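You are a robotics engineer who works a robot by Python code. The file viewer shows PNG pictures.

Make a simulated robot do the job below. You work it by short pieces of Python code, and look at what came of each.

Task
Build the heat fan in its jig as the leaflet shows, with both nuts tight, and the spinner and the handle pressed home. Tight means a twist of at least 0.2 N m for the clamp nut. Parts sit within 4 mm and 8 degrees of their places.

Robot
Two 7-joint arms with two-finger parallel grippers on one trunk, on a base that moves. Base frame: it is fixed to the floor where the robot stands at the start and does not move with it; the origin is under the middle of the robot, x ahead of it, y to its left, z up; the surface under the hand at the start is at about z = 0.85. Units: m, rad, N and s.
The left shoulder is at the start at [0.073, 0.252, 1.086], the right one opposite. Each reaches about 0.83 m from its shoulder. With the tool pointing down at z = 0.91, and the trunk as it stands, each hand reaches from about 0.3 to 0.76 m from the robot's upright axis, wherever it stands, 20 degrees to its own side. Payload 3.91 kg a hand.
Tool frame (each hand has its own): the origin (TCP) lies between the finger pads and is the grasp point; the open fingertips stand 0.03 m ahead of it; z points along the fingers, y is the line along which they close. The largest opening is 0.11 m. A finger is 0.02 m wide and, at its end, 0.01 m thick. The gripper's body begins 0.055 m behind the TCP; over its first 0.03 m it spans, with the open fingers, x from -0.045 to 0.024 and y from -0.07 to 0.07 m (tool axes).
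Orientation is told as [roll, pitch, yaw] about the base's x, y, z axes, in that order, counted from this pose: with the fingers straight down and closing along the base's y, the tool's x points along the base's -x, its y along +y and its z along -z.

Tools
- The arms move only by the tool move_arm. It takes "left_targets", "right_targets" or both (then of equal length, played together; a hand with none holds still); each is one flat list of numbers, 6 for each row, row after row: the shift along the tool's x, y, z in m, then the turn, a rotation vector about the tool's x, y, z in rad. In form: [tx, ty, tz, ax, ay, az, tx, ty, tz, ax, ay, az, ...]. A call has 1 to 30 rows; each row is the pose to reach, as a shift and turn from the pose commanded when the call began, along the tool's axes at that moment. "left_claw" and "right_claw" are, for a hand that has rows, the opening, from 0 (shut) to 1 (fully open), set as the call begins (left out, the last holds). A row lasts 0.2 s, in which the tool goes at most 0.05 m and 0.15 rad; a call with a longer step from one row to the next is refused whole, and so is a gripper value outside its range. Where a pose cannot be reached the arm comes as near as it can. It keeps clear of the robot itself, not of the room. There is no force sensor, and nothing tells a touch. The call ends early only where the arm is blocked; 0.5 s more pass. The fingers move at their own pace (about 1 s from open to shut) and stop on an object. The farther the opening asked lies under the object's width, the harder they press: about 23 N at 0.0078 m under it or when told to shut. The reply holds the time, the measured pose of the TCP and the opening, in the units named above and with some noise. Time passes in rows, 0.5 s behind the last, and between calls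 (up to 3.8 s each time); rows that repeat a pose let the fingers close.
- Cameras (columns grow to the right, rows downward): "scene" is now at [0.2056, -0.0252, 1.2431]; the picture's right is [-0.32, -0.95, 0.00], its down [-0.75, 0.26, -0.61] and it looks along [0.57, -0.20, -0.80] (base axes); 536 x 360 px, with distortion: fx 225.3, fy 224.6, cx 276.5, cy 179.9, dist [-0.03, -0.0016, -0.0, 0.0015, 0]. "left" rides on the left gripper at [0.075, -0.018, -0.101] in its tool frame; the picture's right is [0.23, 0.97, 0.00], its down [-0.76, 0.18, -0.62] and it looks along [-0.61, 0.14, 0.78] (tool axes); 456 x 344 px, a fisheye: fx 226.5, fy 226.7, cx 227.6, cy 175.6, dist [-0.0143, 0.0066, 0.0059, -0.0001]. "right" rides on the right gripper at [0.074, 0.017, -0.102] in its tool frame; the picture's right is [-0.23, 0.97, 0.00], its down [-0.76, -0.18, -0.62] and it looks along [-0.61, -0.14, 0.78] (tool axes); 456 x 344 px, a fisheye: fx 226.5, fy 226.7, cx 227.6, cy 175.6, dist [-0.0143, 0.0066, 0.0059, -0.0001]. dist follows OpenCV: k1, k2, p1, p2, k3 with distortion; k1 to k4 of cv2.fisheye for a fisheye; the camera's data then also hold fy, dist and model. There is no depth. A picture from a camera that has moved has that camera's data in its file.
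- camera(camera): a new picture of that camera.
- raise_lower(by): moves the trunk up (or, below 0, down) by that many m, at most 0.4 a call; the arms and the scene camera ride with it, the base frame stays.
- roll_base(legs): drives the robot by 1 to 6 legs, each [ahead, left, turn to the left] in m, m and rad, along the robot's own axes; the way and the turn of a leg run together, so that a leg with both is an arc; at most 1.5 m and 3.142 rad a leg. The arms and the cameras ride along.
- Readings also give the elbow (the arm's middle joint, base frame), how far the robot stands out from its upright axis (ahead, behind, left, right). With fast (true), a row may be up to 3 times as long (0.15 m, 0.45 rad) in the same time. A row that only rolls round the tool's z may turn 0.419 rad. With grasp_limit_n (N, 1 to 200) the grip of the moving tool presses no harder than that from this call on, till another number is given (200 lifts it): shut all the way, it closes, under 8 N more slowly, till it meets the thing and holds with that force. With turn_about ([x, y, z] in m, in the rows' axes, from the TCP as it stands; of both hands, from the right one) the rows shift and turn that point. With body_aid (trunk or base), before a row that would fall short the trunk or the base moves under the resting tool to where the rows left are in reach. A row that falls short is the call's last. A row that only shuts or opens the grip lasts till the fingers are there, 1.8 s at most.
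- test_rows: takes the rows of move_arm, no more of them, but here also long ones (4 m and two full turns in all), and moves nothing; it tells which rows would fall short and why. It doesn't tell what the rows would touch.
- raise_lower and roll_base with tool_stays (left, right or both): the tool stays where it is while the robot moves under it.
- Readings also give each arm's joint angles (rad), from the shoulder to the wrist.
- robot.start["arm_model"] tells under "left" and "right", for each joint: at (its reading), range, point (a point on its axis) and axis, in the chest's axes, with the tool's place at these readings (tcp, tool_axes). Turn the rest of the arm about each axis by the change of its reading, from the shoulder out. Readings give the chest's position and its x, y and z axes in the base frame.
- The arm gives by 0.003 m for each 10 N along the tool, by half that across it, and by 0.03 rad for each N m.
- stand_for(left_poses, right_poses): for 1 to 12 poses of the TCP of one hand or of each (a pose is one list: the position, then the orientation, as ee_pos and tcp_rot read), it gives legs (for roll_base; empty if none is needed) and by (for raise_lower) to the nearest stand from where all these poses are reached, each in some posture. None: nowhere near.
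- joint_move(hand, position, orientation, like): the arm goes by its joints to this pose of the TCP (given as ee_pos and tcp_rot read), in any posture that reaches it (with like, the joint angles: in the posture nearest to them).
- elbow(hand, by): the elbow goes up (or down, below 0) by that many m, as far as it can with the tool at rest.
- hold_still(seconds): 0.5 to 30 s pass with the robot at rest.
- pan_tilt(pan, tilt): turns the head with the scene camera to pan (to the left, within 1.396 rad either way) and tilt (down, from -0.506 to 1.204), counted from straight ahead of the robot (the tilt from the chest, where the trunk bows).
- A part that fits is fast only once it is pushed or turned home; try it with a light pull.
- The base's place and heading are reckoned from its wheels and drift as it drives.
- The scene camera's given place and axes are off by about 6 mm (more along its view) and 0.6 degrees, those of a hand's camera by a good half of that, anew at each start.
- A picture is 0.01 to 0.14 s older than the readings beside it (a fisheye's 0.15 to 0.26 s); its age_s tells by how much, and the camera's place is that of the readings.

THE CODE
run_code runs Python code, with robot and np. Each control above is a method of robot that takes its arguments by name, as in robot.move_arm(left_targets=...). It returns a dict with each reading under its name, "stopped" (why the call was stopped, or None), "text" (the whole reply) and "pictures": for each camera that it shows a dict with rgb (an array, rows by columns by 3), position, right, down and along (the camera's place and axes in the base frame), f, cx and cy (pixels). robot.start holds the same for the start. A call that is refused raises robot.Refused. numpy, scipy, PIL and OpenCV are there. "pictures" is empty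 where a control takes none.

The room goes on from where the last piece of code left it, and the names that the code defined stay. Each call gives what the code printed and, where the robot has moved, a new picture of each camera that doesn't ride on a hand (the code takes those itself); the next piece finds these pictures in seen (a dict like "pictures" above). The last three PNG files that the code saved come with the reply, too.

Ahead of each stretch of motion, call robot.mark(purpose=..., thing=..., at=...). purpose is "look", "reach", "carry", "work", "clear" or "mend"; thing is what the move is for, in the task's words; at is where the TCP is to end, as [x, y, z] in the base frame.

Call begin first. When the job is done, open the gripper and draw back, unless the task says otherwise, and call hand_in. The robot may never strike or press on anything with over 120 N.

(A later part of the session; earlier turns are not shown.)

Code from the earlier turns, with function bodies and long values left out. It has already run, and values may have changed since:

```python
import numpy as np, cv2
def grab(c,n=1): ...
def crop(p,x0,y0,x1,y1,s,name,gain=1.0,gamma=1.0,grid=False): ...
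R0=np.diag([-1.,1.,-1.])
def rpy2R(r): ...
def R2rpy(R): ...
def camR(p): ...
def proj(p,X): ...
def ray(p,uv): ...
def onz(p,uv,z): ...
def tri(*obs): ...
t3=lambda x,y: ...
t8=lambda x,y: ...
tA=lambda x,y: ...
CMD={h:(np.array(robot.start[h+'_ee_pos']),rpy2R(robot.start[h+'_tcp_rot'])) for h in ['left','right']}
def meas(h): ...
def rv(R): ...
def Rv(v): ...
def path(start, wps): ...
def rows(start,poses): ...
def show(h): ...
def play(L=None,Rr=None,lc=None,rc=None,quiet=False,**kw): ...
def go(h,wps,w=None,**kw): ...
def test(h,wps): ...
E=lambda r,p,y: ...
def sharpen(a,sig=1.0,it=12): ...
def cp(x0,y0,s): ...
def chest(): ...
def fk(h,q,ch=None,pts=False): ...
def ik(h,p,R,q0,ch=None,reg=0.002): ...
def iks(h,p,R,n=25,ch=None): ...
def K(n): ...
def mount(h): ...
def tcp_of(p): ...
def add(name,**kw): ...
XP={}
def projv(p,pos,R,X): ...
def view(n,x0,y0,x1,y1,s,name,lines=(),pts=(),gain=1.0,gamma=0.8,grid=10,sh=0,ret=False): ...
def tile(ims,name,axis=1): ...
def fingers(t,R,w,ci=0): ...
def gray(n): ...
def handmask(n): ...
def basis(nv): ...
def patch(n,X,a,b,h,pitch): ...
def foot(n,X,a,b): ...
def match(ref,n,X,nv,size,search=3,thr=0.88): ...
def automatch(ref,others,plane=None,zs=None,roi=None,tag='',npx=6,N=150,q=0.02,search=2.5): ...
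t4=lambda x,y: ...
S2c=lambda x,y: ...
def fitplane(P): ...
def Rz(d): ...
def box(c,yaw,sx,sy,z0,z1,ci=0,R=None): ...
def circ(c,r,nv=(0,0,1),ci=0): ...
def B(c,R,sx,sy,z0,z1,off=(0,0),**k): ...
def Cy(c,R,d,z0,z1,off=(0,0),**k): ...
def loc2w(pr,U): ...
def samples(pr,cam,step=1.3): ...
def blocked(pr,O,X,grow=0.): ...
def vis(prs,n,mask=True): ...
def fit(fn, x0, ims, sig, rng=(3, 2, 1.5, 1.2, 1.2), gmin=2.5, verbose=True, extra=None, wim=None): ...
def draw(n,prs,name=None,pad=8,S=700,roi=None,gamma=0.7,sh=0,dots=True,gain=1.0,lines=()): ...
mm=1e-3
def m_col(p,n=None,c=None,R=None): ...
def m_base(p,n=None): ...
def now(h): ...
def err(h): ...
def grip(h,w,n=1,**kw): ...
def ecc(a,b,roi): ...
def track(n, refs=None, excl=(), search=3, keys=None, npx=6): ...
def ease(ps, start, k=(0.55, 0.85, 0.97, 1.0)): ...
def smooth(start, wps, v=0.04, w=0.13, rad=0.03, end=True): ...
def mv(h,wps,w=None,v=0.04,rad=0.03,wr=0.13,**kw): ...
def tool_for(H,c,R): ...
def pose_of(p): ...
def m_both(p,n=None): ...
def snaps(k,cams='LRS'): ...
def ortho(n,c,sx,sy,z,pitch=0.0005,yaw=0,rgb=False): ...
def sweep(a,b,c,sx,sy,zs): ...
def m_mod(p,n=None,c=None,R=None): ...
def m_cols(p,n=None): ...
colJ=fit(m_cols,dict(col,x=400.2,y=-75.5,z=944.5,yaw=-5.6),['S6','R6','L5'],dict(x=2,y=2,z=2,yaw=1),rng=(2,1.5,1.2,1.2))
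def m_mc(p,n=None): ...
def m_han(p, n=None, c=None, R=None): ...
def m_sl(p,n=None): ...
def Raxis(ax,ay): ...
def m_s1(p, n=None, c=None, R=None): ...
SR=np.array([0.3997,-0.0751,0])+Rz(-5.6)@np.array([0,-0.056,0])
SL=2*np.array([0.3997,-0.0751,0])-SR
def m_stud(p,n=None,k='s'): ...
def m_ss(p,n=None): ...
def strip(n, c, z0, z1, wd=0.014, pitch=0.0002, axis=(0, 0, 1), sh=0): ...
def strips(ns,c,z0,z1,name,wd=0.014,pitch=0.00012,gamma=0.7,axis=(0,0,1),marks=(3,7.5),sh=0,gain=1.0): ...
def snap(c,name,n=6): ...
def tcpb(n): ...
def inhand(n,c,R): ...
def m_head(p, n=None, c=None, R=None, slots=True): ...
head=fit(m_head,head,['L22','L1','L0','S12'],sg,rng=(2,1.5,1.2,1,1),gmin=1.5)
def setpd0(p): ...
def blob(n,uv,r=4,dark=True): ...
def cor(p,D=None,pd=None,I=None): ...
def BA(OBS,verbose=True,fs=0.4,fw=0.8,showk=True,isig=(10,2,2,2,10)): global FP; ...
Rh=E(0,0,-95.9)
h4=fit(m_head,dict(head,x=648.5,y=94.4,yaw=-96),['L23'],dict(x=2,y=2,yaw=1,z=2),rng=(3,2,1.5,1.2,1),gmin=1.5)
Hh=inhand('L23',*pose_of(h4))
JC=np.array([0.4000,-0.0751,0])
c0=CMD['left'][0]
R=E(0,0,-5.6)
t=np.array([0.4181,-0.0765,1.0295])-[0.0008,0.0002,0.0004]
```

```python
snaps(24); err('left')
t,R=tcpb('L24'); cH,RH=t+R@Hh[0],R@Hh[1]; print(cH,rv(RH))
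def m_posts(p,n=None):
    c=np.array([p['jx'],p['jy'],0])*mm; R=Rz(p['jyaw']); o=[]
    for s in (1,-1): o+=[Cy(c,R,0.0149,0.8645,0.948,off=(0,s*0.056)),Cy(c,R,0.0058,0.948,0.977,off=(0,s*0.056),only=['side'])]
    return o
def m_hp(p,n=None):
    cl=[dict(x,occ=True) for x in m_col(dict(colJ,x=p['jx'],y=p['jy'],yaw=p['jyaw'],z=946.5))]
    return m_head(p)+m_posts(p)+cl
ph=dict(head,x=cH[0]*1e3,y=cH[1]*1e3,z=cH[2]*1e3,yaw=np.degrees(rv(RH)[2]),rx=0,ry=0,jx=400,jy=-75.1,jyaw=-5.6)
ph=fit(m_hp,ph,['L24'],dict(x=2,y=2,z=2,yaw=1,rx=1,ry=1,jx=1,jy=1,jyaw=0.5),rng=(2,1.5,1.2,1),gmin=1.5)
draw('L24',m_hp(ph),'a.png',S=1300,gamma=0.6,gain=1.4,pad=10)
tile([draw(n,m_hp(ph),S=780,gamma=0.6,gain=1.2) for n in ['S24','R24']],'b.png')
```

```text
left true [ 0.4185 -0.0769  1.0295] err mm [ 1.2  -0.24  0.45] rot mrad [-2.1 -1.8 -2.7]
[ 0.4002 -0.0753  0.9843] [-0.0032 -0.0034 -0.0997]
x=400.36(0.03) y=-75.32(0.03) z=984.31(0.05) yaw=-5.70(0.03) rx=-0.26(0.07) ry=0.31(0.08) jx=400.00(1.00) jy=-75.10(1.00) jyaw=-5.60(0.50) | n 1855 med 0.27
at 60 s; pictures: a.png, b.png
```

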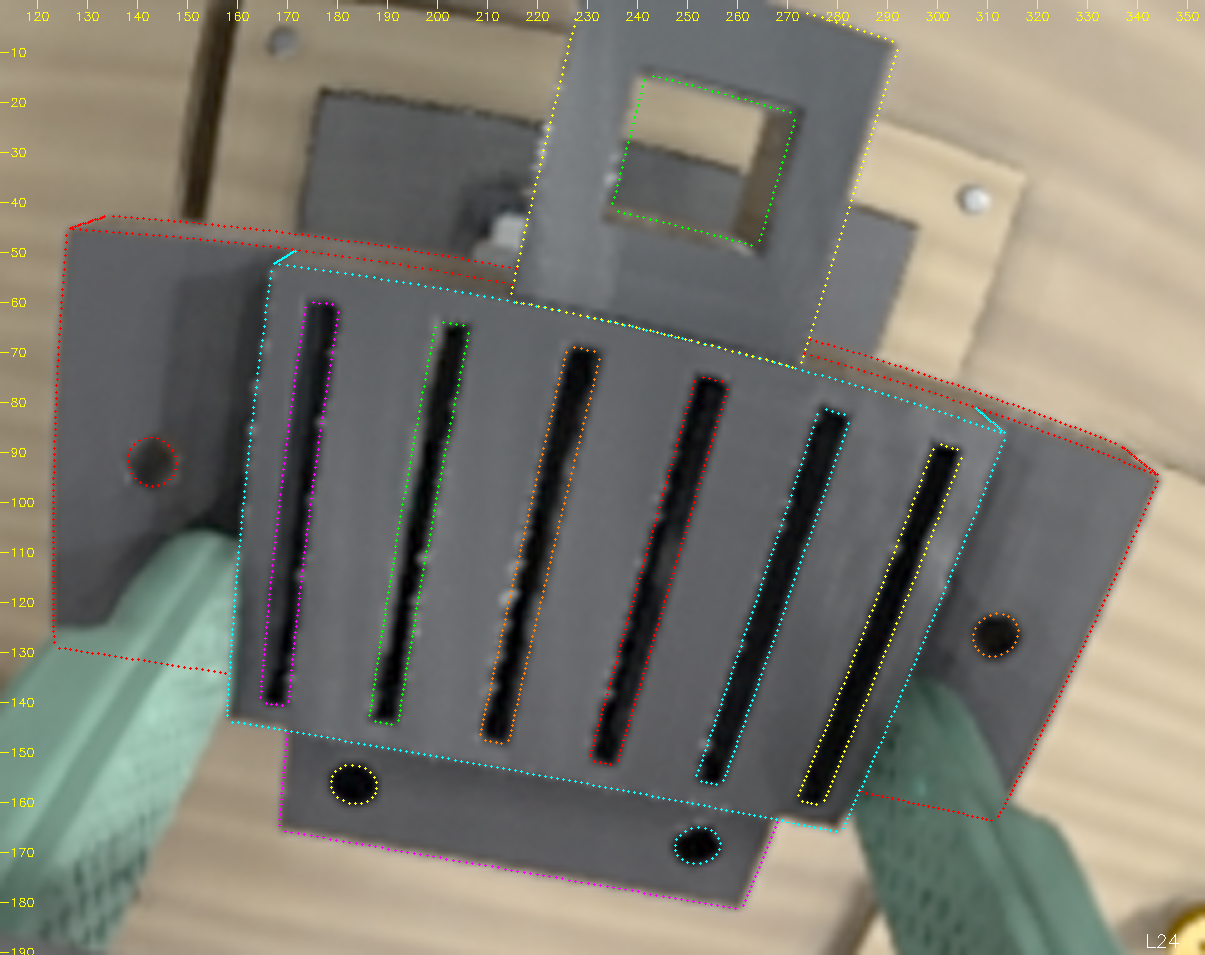

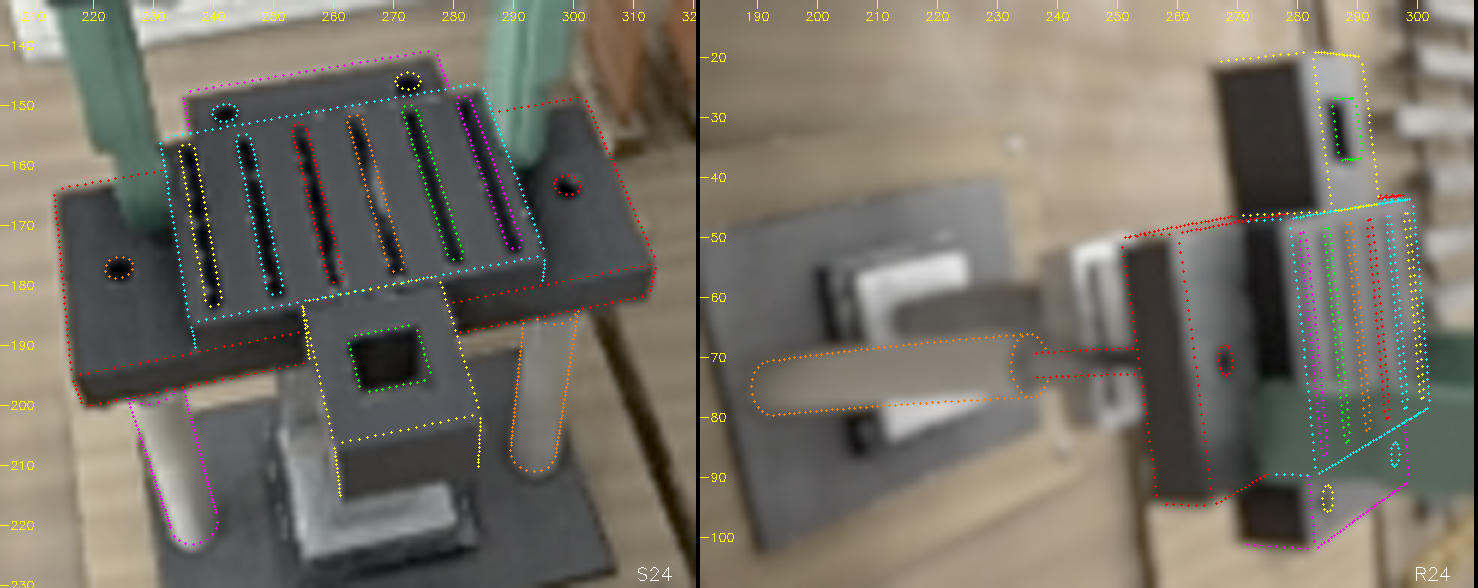

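```python
for ims,sg in ((['R24'],dict(x=2,z=2,ry=1,jx=2)),(['S24'],dict(x=2,y=2,yaw=1,jx=2,jy=2,jyaw=1)),(['S24','R24'],dict(x=2,y=2,z=2,yaw=1,rx=1,ry=1,jx=2,jy=2,jyaw=1))):
    q=fit(m_hp,ph,ims,sg,rng=(2,1.5,1.2,1),gmin=1.5)
for n in ['S22','R22']: fit(m_posts,ph,[n],dict(jx=2,jy=2,jyaw=1),rng=(2,1.5,1.2,1),gmin=1.5)
fit(m_posts,ph,['S22','R22'],dict(jx=2,jy=2,jyaw=1),rng=(2,1.5,1.2,1),gmin=1.5)
for n in ['L4','L8','L24']:
    print(n,[onz(K(n),blob(n,proj(K(n),XP[k])[0],4,dark=dk),0.860) for k,dk in (('sNL',False),('sNR',True))])
strips(['R24','R22'],SR,0.935,1.02,'a.png',wd=0.035,pitch=0.00014,marks=(3,29))
```

```text
x=400.72(0.09) z=982.88(0.09) ry=-0.16(0.18) jx=399.04(0.12) | n 710 med 0.35
x=399.19(0.09) y=-75.07(0.05) yaw=-5.70(0.09) jx=399.12(0.31) jy=-75.34(0.17) jyaw=-5.43(0.38) | n 982 med 0.22
x=400.51(0.08) y=-75.27(0.06) z=982.81(0.08) yaw=-5.58(0.08) rx=-0.04(0.11) ry=0.05(0.13) jx=399.02(0.27) jy=-75.26(0.13) jyaw=-5.61(0.27) | n 1682 med 0.21
jx=398.56(0.23) jy=-75.33(0.11) jyaw=-5.45(0.28) | n 227 med 0.13
jx=398.15(0.15) jy=-78.36(0.42) jyaw=-5.80(0.12) | n 217 med 0.25
jx=398.79(0.11) jy=-75.34(0.09) jyaw=-5.65(0.11) | n 435 med 0.22
L4 [array([0.3508, 0.0122, 0.86  ]), array([ 0.3363, -0.1517,  0.86  ])]
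L8 [array([0.3504, 0.0121, 0.86  ]), array([ 0.3356, -0.1512,  0.86  ])]
L24 [array([0.3507, 0.0124, 0.86  ]), array([ 0.3349, -0.1515,  0.86  ])]
R24 picture right = [ 0.97 -0.26  0.  ]
R22 picture right = [ 0.96 -0.26  0.  ]
at 60 s; pictures: a.png
```

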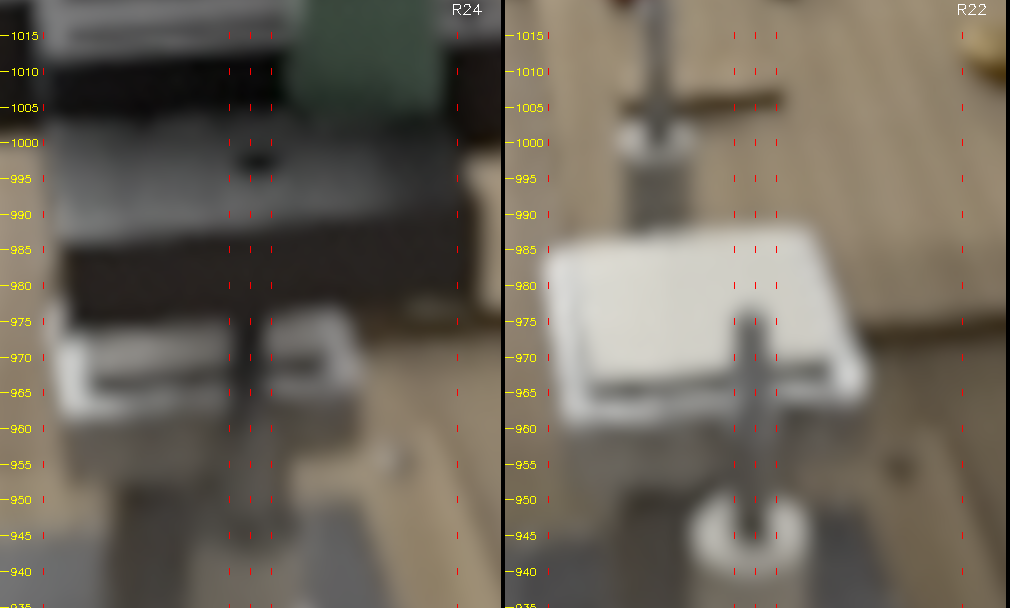

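```python
c0,Rc=CMD['left']; d=np.array([-0.0013,0,0])
mv('left',[(c0+d+[0,0,-0.003],Rc,0.004),(c0+d+[0,0,-0.0115],Rc,0.004)],rad=0.001)
err('left')
```

```text
left t 61.2 pos [ 0.4179 -0.0771  1.0173] err mm [ 1.9 -0.4 -0.3] rot err [-0.0021 -0.0008 -0.0013] open 0.0816 q [2.337, 0.021, -1.492, 1.599, 1.813, -1.646, 1.496] 
left true [ 0.4157 -0.0768  1.0172] err mm [-0.32 -0.12 -0.38] rot mrad [-0.6 -2.6 -3. ]
at 61 s; pictures: scene
```

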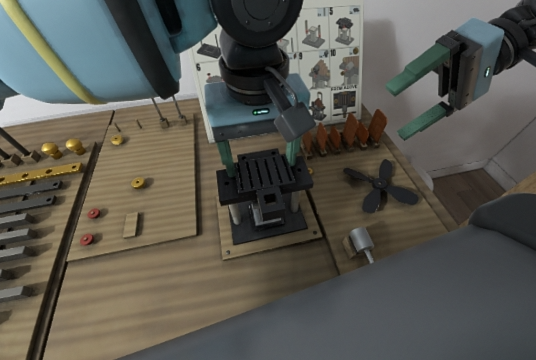

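```python
snaps(25)
ph2=dict(q,x=399.2,z=971.5)
q=fit(m_hp,ph2,['S25','R25'],dict(x=2,y=2,z=2,yaw=1,rx=1,ry=1,jx=2,jy=2,jyaw=1),rng=(3,2,1.5,1.2,1),gmin=1.5)
tile([draw(n,m_hp(q),S=780,gamma=0.6,gain=1.2) for n in ['S25','R25']],'b.png')
```

```text
x=398.72(0.08) y=-75.65(0.07) z=971.82(0.09) yaw=-5.67(0.08) rx=-0.37(0.12) ry=-0.47(0.14) jx=398.82(0.34) jy=-75.42(0.14) jyaw=-5.43(0.34) | n 1648 med 0.25
at 61 s; pictures: b.png
```

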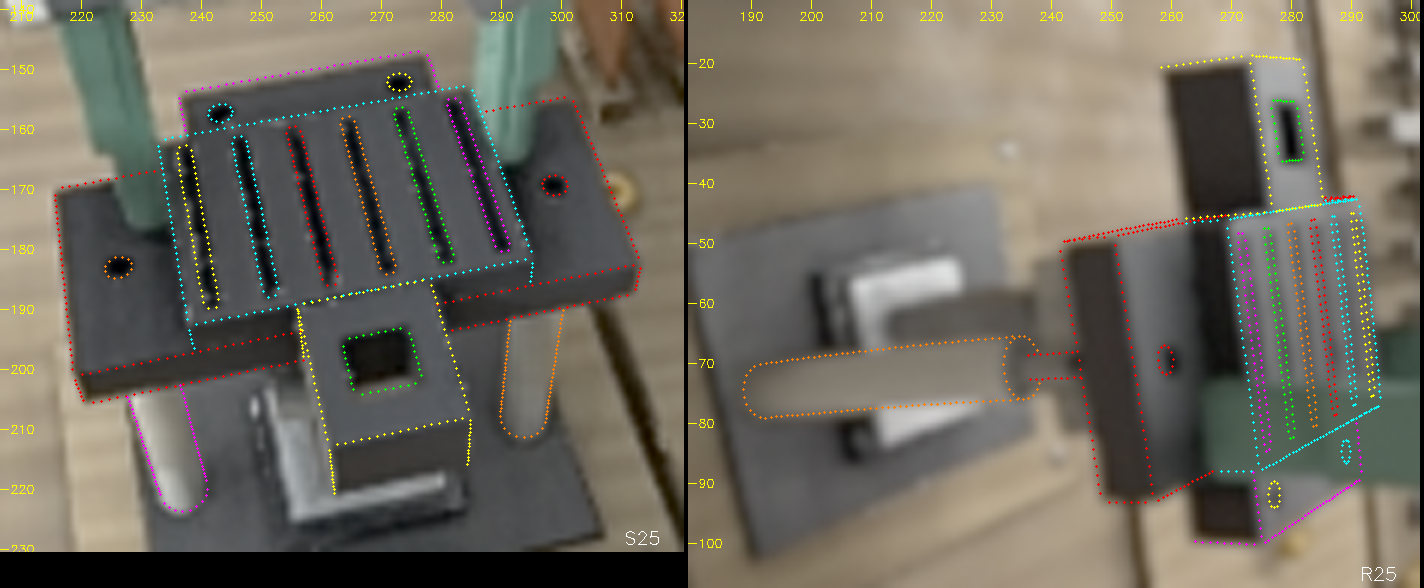

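```python
c0,Rc=CMD['left']
mv('left',[(c0+[0,0,-0.02],Rc,0.008),(c0+[0,0,-0.027],Rc,0.003)])
err('left')
```

```text
left t 62.6 pos [ 0.4178 -0.0773  0.9941] err mm [ 1.8 -0.6  3.5] rot err [-0.0001 -0.001  -0.0013] open 0.0816 q [2.299, 0.024, -1.52, 1.618, 1.777, -1.618, 1.503] 
left true [ 0.4162 -0.077   0.9939] err mm [ 0.24 -0.27  3.29] rot mrad [ 1.7 -0.5 -1.5]
at 63 s; pictures: scene
```

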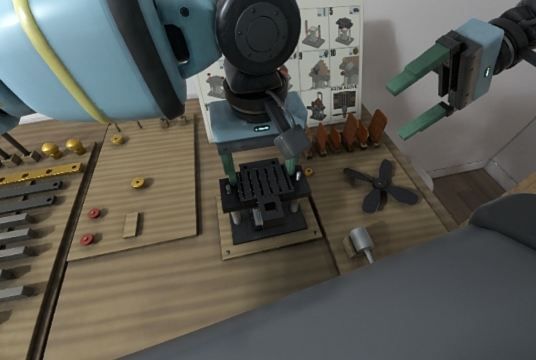

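```python
snaps(26)
q=fit(m_hp,dict(q,z=946.5,rx=0,ry=0),['S26','R26'],dict(x=2,y=2,z=2,yaw=1,rx=1,ry=1),rng=(3,2,1.5,1.2,1),gmin=1.5)
q2=fit(m_head,q,['L26'],dict(x=2,y=2,z=2,yaw=1,rx=1,ry=1),rng=(3,2,1.5,1.2,1),gmin=1.5)
tile([draw('L26',m_hp(q2),S=900,gamma=0.6,gain=1.2,dots=False),draw('R26',m_hp(q),S=700,gamma=0.6,gain=1.2,dots=False)],'b.png')
print(XP['wN'],XP['wF'],XP['n1'],XP['n2'])
tile([view('L6',335,60,420,200,6,None,ret=True),view('S26',70,195,110,255,12,None,ret=True),view('R3',278,48,298,82,16,None,ret=True,sh=1,grid=5)],'a.png')
```

```text
x=399.46(0.09) y=-75.54(0.07) z=947.17(0.09) yaw=-5.54(0.08) rx=0.04(0.11) ry=-0.21(0.14) | n 1522 med 0.25
x=398.99(0.03) y=-75.72(0.03) z=949.04(0.05) yaw=-5.70(0.03) rx=-0.17(0.07) ry=0.46(0.09) | n 1832 med 0.26
[0.4524 0.2503 0.8725] [0.5071 0.2448 0.8726] [0.5557 0.1606 0.8741] [0.7213 0.2184 0.8724]
at 63 s; pictures: b.png, a.png
```

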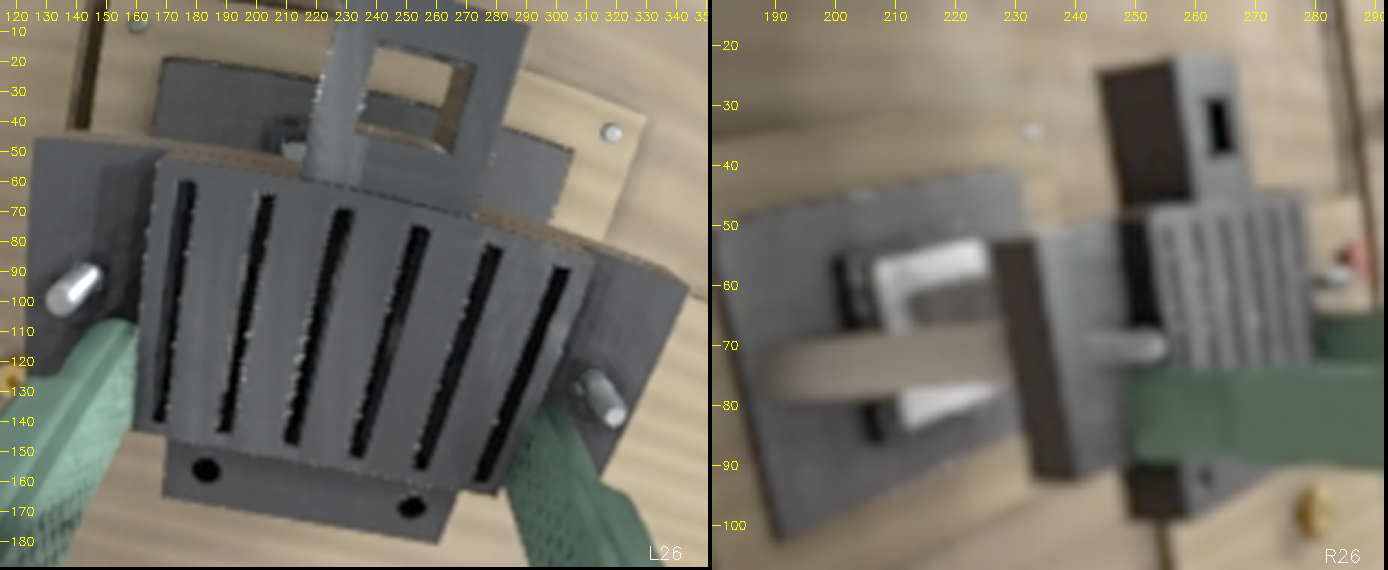

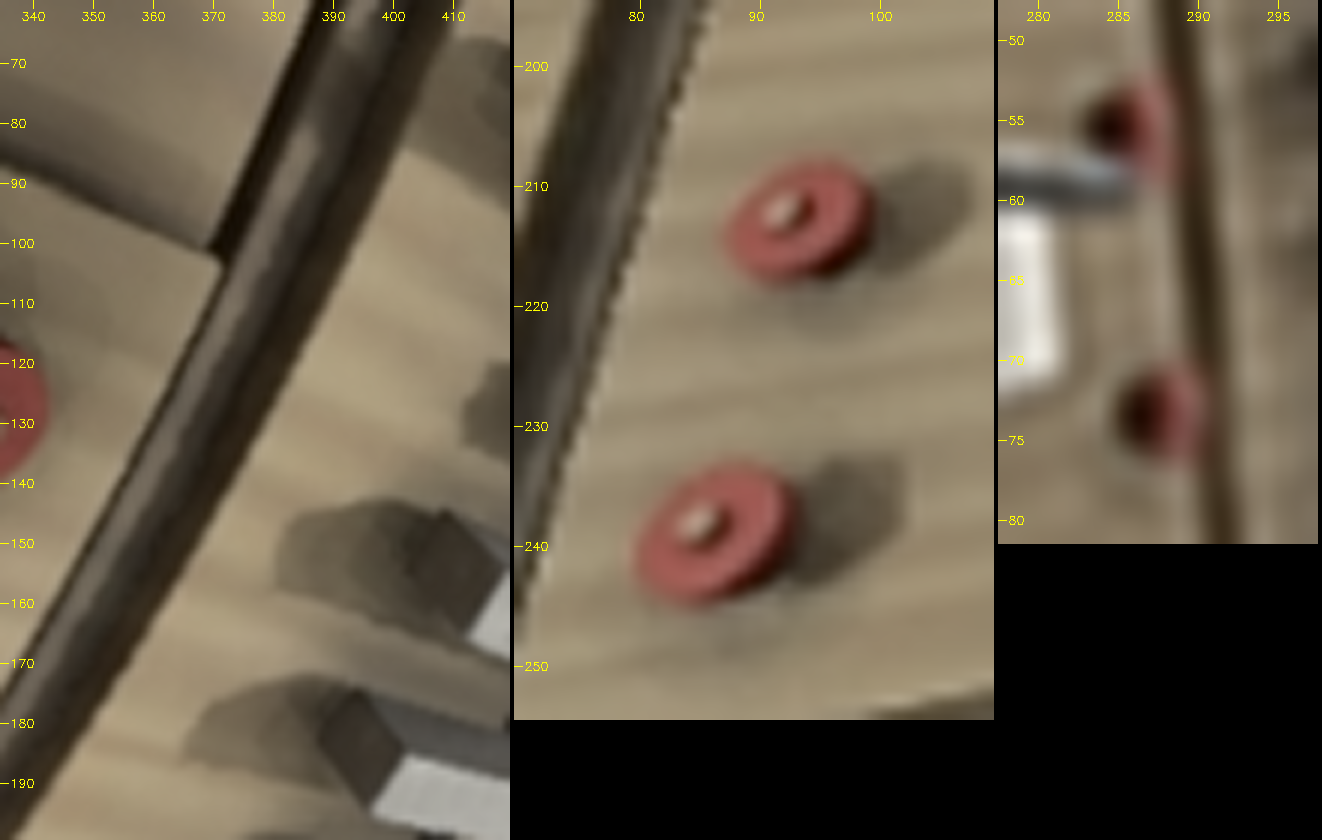

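```python
def m_ring(p,n=None,c=None,R=None):
    # origin: middle of the top face
    c=np.array([p['x'],p['y'],p['z']])*mm if c is None else c; R=Raxis(p.get('rx',0),p.get('ry',0)) if R is None else R
    o=[Cy(c,R,p['d']*mm,-p['t']*mm,0,sil=p.get('sil',False))]
    if p.get('di'): o.append(Cy(c,R,p['di']*mm,1e-5,1e-5))
    return o
wN=fit(m_ring,dict(x=452.4,y=250.3,z=870.5,d=21,t=4,sil=True),['L6','L1','L0','S26','S6','L3b'],dict(x=2,y=2,z=2,d=2,t=1.5),rng=(2,1.5,1.2,1))
wF=fit(m_ring,dict(x=507.1,y=244.8,z=870.5,d=21,t=4,sil=True),['L6','L1','L0','S26','S6','L3b'],dict(x=2,y=2,z=2,d=2,t=1.5),rng=(2,1.5,1.2,1))
n1=fit(m_ring,dict(x=555.7,y=160.6,z=874,d=28,t=12,di=6),['L6','L1','L0','S26','S6','L3b','R6'],dict(x=2,y=2,z=2,d=2,t=2,di=1),rng=(2,1.5,1.2,1))
n2=fit(m_ring,dict(x=721.3,y=218.4,z=874,d=28,t=12,di=6),['L12','L17','L0','S26','S6'],dict(x=2,y=2,z=2,d=2,t=2,di=1),rng=(2,1.5,1.2,1))
tile([tile([draw(n,m_ring(wN),S=400) for n in ['L6','L1','S26']],None),tile([draw(n,m_ring(n1),S=400) for n in ['L6','L3b','S26','R6']],None),tile([draw(n,m_ring(n2),S=400) for n in ['L12','L17','S26']],None)],'a.png',0)
```

```text
x=452.79(0.11) y=250.93(0.22) z=869.93(0.36) d=21.33(0.22) t=4.10(0.56) | n 208 med 0.14
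x=507.55(0.21) y=245.12(0.41) z=870.22(0.60) d=21.46(0.27) t=4.33(0.63) | n 137 med 0.12
x=555.92(0.22) y=160.92(0.15) z=873.75(0.40) d=25.76(0.13) t=9.01(0.43) di=5.61(0.24) | n 405 med 0.16
x=721.16(0.16) y=218.23(0.06) z=872.80(0.31) d=26.00(0.10) t=8.22(0.33) di=6.03(0.18) | n 402 med 0.17
at 63 s; pictures: a.png
```

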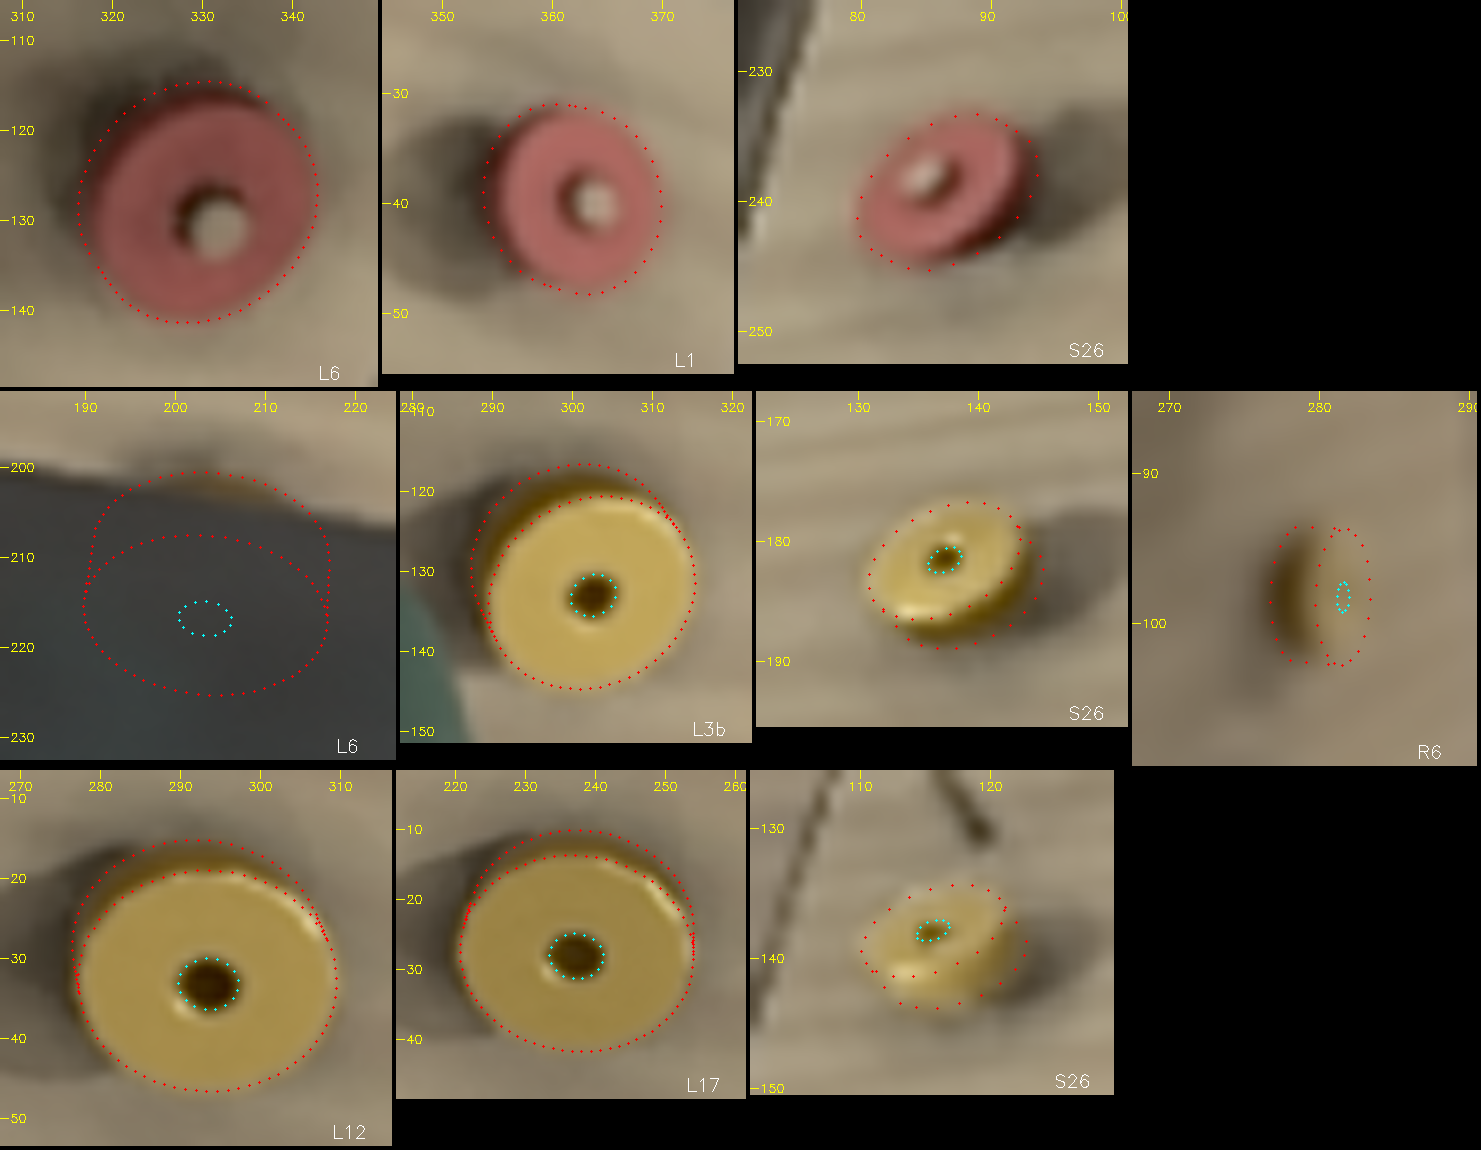

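```python
c0,Rc=CMD['left']; Rw=E(0,0,-95.6); BIAS=np.array([0.0009,0.0001,0.0004])
tg=np.array([0.4528,0.2509,0.8963])-BIAS; pre=tg+[0,0,0.018]
test('left',[(c0+[0,0,0.04],Rc),(pre,Rw),(tg,Rw),(SR+[0,0,1.02],Rw),(SR+[0,0,0.992],Rw),(SL+[0,0,0.992],Rw)])
robot.mark(purpose='clear',thing='head',at=[0.417,-0.077,1.03])
play(L=[(c0+[0,0,0.003],Rc)],lc=0.090/0.11)
robot.mark(purpose='reach',thing='washer',at=[float(v) for v in tg])
ps=smooth(CMD['left'],[(c0+[0,0,0.045],Rc,0.025),([0.44,0.09,1.035],E(0,0,-50)),(pre+[0,-0.01,0.04],Rw),(pre,Rw,0.015)],rad=0.02)
i=next(k for k,p in enumerate(ps) if p[0][2]>c0[2]+0.03)+1
play(L=ps[:i],quiet=True); play(L=ps[i:],lc=0.034/0.11)
```

```text
every row is in reach
left t 63.4 pos [ 0.4166 -0.0774  0.995 ] err mm [ 0.6 -0.7  1.4] rot err [-0.0001 -0.001  -0.0013] open 0.0896 q [2.299, 0.024, -1.518, 1.618, 1.777, -1.62, 1.504] 
left t 68.0 pos [0.4521 0.2498 0.9138] err mm [ 0.2 -1.  -0.1] rot err [-0.0009  0.0011 -0.0005] open 0.0341 q [1.993, 0.965, -1.417, 2.063, 1.553, -1.658, -0.578]
at 68 s; pictures: scene
```

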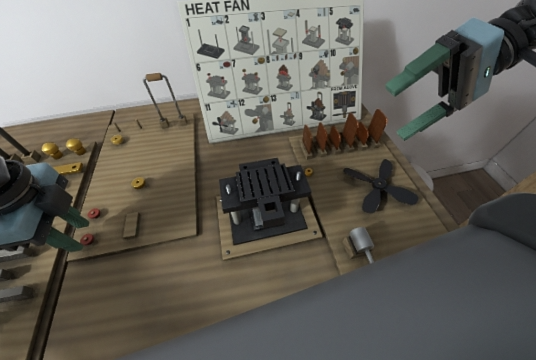

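```python
snaps(27); err('left'); print(tcpb('L27')[0])
w1=fit(m_ring,dict(wN,t=4,d=21.5),['L27'],dict(x=3,y=3),rng=(3,2,1.5,1.2))
w2=fit(m_ring,dict(w1),['L27','L6','L1','S26'],dict(x=3,y=3,z=2,d=1,t=1),rng=(2,1.5,1.2))
HJ=fit(m_head,dict(q,rx=0,ry=0),['S27','R27'],dict(x=2,y=2,z=2,yaw=1,rx=1,ry=1),rng=(2,1.5,1.2,1),gmin=1.5)
HJ2=fit(m_head,dict(HJ),['S27','R27'],dict(x=2,y=2,z=2,yaw=1,eh=1,bh=1,mh=1,lh=1),rng=(1.5,1.2,1),gmin=1.5)
draw('L27',m_ring(w1),'a.png',S=700,pad=45)
tile([draw(n,m_head(HJ2),S=780,gamma=0.6,gain=1.2) for n in ['S27','R27']],'b.png')
```

```text
left true [0.4532 0.25   0.9149] err mm [ 1.35 -0.84  1.03] rot mrad [-2.8 -0.3 -1.5]
[0.4527 0.2499 0.9144]
x=453.98(0.12) y=251.31(0.15) | n 78 med 0.49
x=453.76(0.10) y=251.75(0.09) z=869.89(0.30) d=20.70(0.22) t=1.94(0.50) | n 206 med 0.44
x=399.69(0.08) y=-75.53(0.06) z=947.03(0.07) yaw=-5.55(0.08) rx=0.07(0.10) ry=-0.33(0.13) | n 1650 med 0.25
x=399.70(0.07) y=-75.55(0.05) z=947.25(0.18) yaw=-5.55(0.07) eh=12.98(0.22) bh=24.15(0.19) mh=23.93(0.25) lh=18.97(0.24) | n 1658 med 0.22
at 68 s; pictures: a.png, b.png
```

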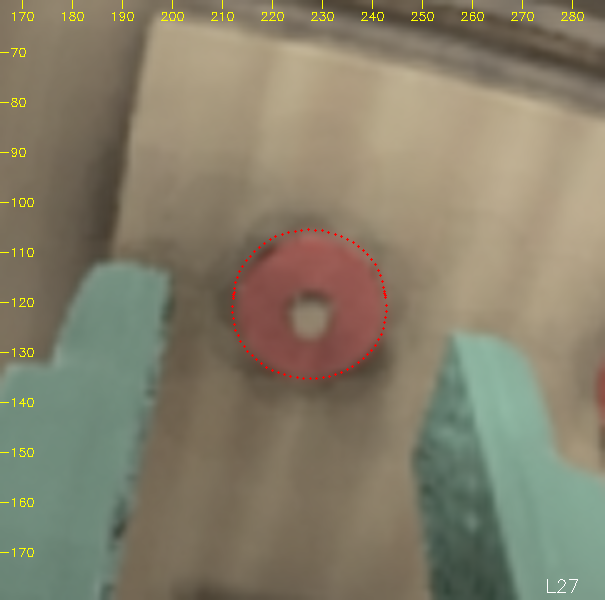

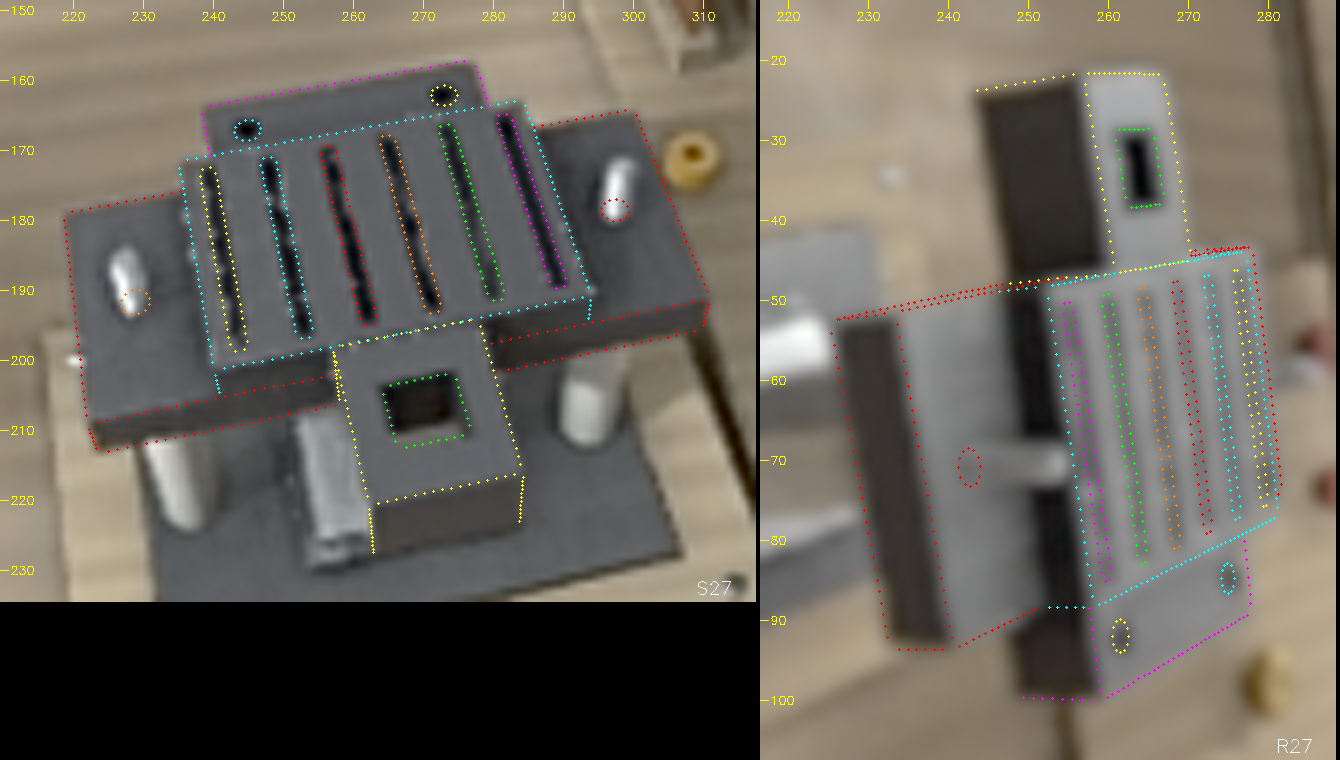

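```python
mv('left',[([0.4529,0.2515,0.8962],Rw,0.01)],w=0.028)
grip('left',0)
err('left')
```

```text
left t 69.1 pos [0.4546 0.2521 0.8969] err mm [1.7 0.6 0.7] rot err [-0.0009  0.0011 -0.0005] open 0.028 q [1.974, 0.969, -1.456, 2.058, 1.518, -1.614, -0.585] 
left t 69.6 pos [0.4547 0.252  0.8968] err mm [1.8 0.5 0.6] rot err [-0.0009  0.0011 -0.0005] open 0.0198 q [1.974, 0.969, -1.456, 2.058, 1.518, -1.614, -0.585] 
left true [0.455  0.251  0.8961] err mm [ 2.07 -0.49 -0.08] rot mrad [-0.3  1.  -0.8]
at 70 s; pictures: scene
```

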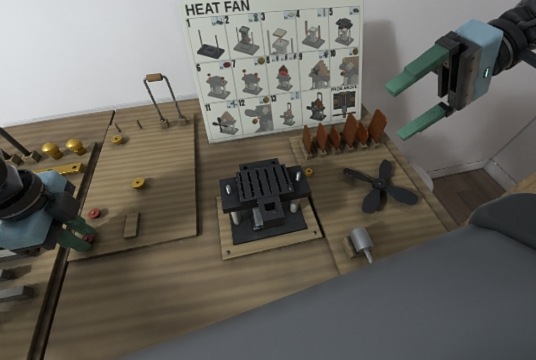

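```python
snaps(28,'L')
w1=fit(m_ring,dict(w2,d=20.2,t=3),['L28'],dict(x=3,y=3),rng=(3,2,1.5,1.2))
draw('L28',m_ring(w1),'a.png',S=600,pad=25)
Hw=inhand('L28',np.array([w1['x'],w1['y'],w1['z']])*mm,np.eye(3)); print(Hw[0])
JC=np.array([0.3996,-0.0754,0]); SR=JC+Rz(-5.6)@[0,-0.056,0]; SL=2*JC-SR
t=SR+[0,0,0.987]-Rw@Hw[0]-BIAS; c0=CMD['left'][0]
robot.mark(purpose='carry',thing='washer',at=[float(t[0]),float(t[1]),0.992])
mv('left',[(c0+[0,0,0.05],Rw,0.025),([0.42,0.09,1.035],Rw),(t+[0,0.02,0.018],Rw),(t+[0,0,0.008],Rw,0.015),(t,Rw,0.008)],rad=0.02)
```

```text
x=455.24(0.17) y=249.96(0.15) | n 45 med 0.33
[-0.0015  0.0006  0.0266]
left t 73.4 pos [ 0.3941 -0.1291  1.0135] err mm [1.3 0.6 0.3] rot err [-0.0009  0.0011 -0.0005] open 0.0198 q [2.292, -0.134, -1.457, 1.497, 1.763, -1.669, -0.016]
at 73 s; pictures: scene, a.png
```

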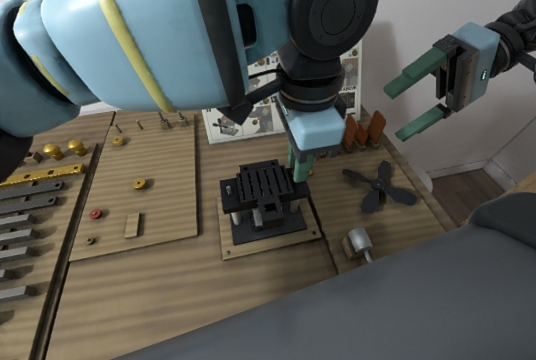

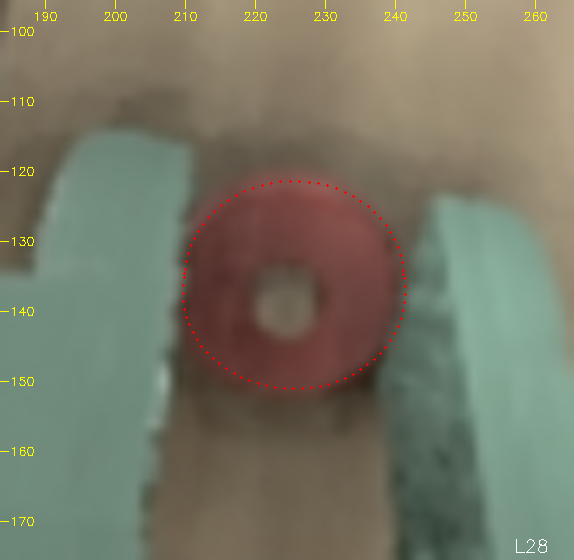

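```python
snaps(29); err('left')
t,R=tcpb('L29'); print(t+R@Hw[0])
strips(['L29','S29','R29','S27'],SR,0.945,1.02,'a.png',wd=0.018,pitch=0.0001,marks=(3,10))
```

```text
left true [ 0.3935 -0.1299  1.014 ] err mm [ 0.67 -0.25  0.83] rot mrad [-1.3  0.4 -1.7]
[ 0.3942 -0.1311  0.9872]
L29 picture right = [-0.99 -0.11  0.  ]
S29 picture right = [-0.47 -0.88  0.  ]
R29 picture right = [ 0.97 -0.26  0.  ]
S27 picture right = [-0.47 -0.88  0.  ]
at 73 s; pictures: a.png
```

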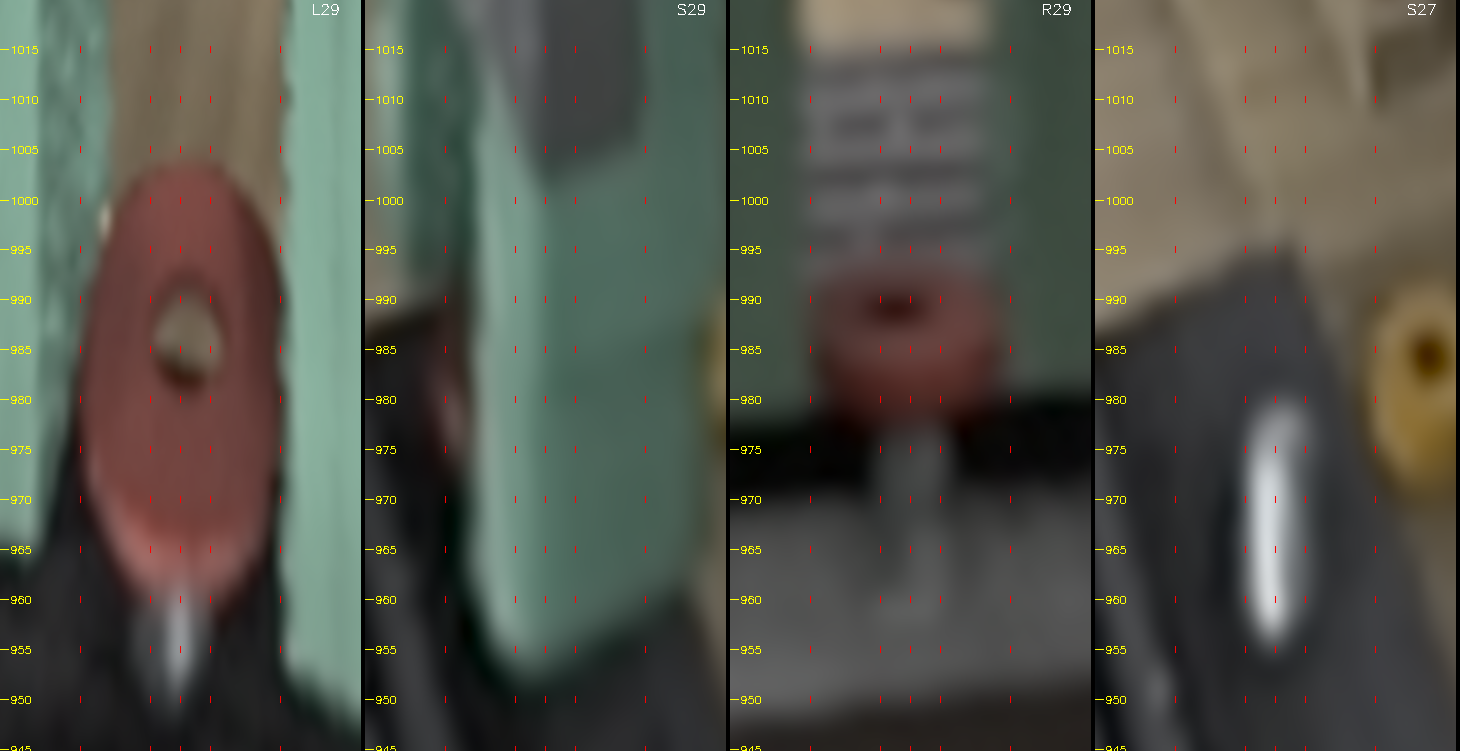

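```python
def headin(n,occ=(),free=dict(x=2,y=2,z=2,yaw=1),h0=None):
    h0=h0 or dict(head,x=399.6,y=-75.4,z=948.5,yaw=-5.6,rx=0,ry=0)
    f=lambda p,n_=None:m_head(p)+[dict(o,occ=True) for o in occ]
    return fit(f,h0,[n],free,rng=(3,2,1.5,1.2,1),gmin=1.5)
def fingerboxes(n,w):
    t,R=tcpb(n); return [B(t,R,0.022,0.013,-0.06,0.031,off=(0,s*(w/2+0.0065))) for s in (1,-1)]+[B(t,R,0.024,0.02,-0.06,0.002,off=(0,s*(w/2+0.010))) for s in (1,-1)]
t,R=tcpb('L29'); cw=t+R@Hw[0]
wr=dict(x=cw[0]*1e3,y=cw[1]*1e3,z=cw[2]*1e3,d=20,t=4,di=6.6)
wr=fit(m_ring,wr,['L29'],dict(x=2,y=2,di=0.5,t=1),rng=(2,1.5,1.2,1),gmin=1.0)
hh=headin('L29',occ=m_ring(dict(wr,d=22))+fingerboxes('L29',0.02))
c,R_=pose_of(hh); print('stud',c+R_@[0,-0.056,0])
draw('L29',m_ring(wr)+m_head(hh),'a.png',S=1100,roi=(130,0,330,180),gamma=0.55,gain=1.3)
```

```text
x=393.72(0.12) y=-130.96(0.11) t=4.78(0.35) di=6.80(0.26) | n 79 med 0.22
x=400.54(0.03) y=-74.57(0.02) z=946.54(0.08) yaw=-5.77(0.04) | n 1268 med 0.23
stud [ 0.3949 -0.1303  0.9465]
at 73 s; pictures: a.png
```

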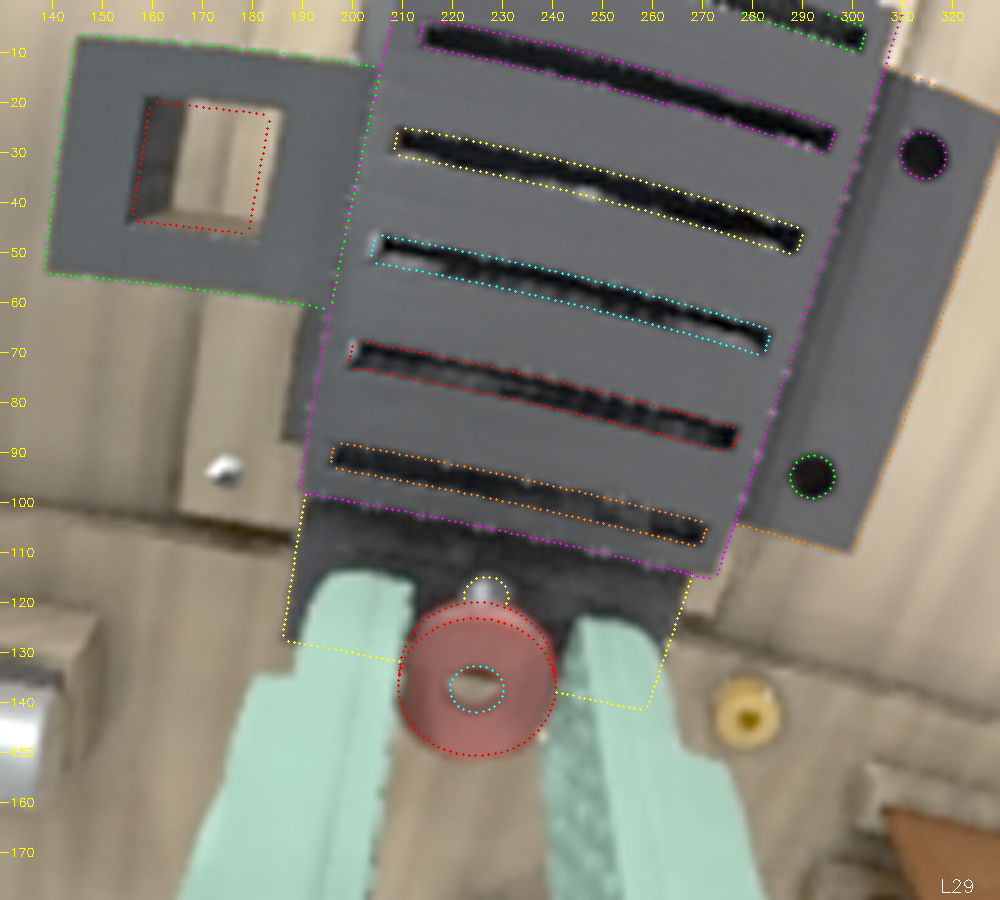

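```python
c0,Rc=CMD['left']; d=np.array([0.0011,0.0003,0])
mv('left',[(c0+d+[0,0,-0.003],Rc,0.004),(c0+d+[0,0,-0.0105],Rc,0.004)],rad=0.001)
err('left')
```

```text
left t 74.3 pos [ 0.3961 -0.1302  1.0046] err mm [ 2.2 -0.8  1.9] rot err [-0.0009  0.0011 -0.0005] open 0.0198 q [2.272, -0.134, -1.471, 1.503, 1.747, -1.655, -0.016] 
left true [ 0.3957 -0.1299  1.0037] err mm [ 1.77 -0.53  0.97] rot mrad [-3.3  1.7  0. ]
at 74 s; pictures: scene
```

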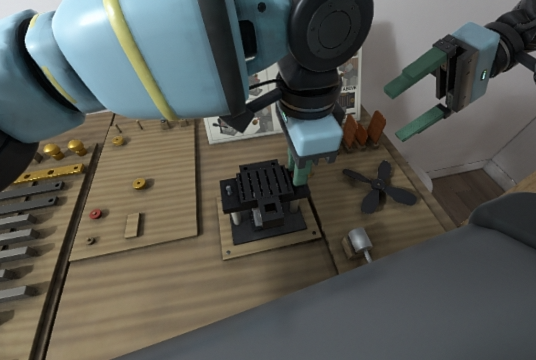

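```python
snaps(30,'LR')
tile([view(n,195,100,255,160,10,None,ret=True) for n in ['L29','L30']],'a.png')
strips(['R29','R30'],SR,0.95,1.0,'b.png',wd=0.018,pitch=0.0001,marks=(3,10))
```

```text
R29 picture right = [ 0.97 -0.26  0.  ]
R30 picture right = [ 0.97 -0.26  0.  ]
at 74 s; pictures: a.png, b.png
```

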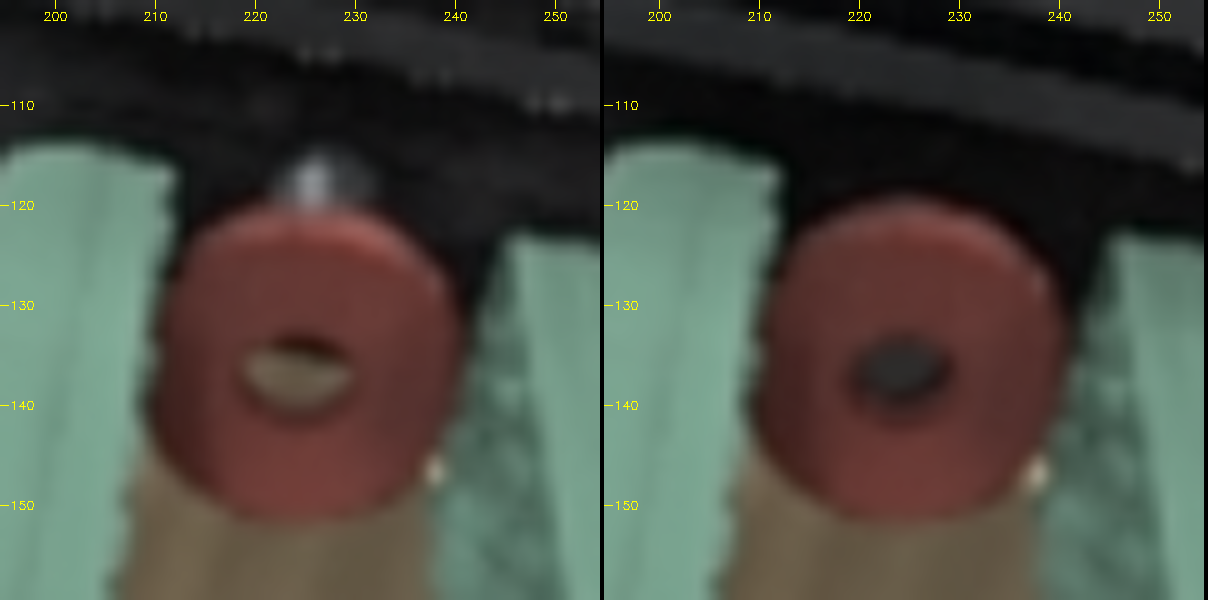

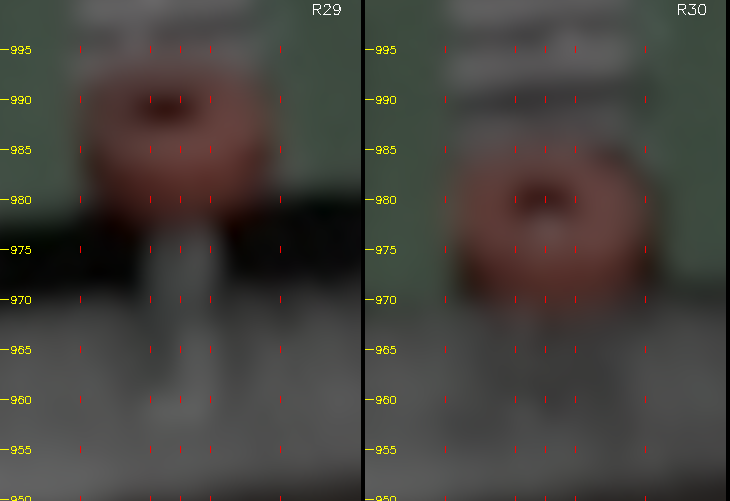

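```python
c0,Rc=CMD['left']
mv('left',[(c0+[-0.0004,0,-0.015],Rc,0.006)])
err('left')
```

```text
left t 75.3 pos [ 0.3945 -0.1283  0.9895] err mm [1.  1.1 1.8] rot err [-0.0031 -0.0007 -0.0005] open 0.0198 q [2.25, -0.131, -1.487, 1.517, 1.724, -1.637, -0.009] 
left true [ 0.3944 -0.1296  0.9902] err mm [ 0.88 -0.18  2.48] rot mrad [-2.7 -0.8  0.5]
at 75 s; pictures: scene
```

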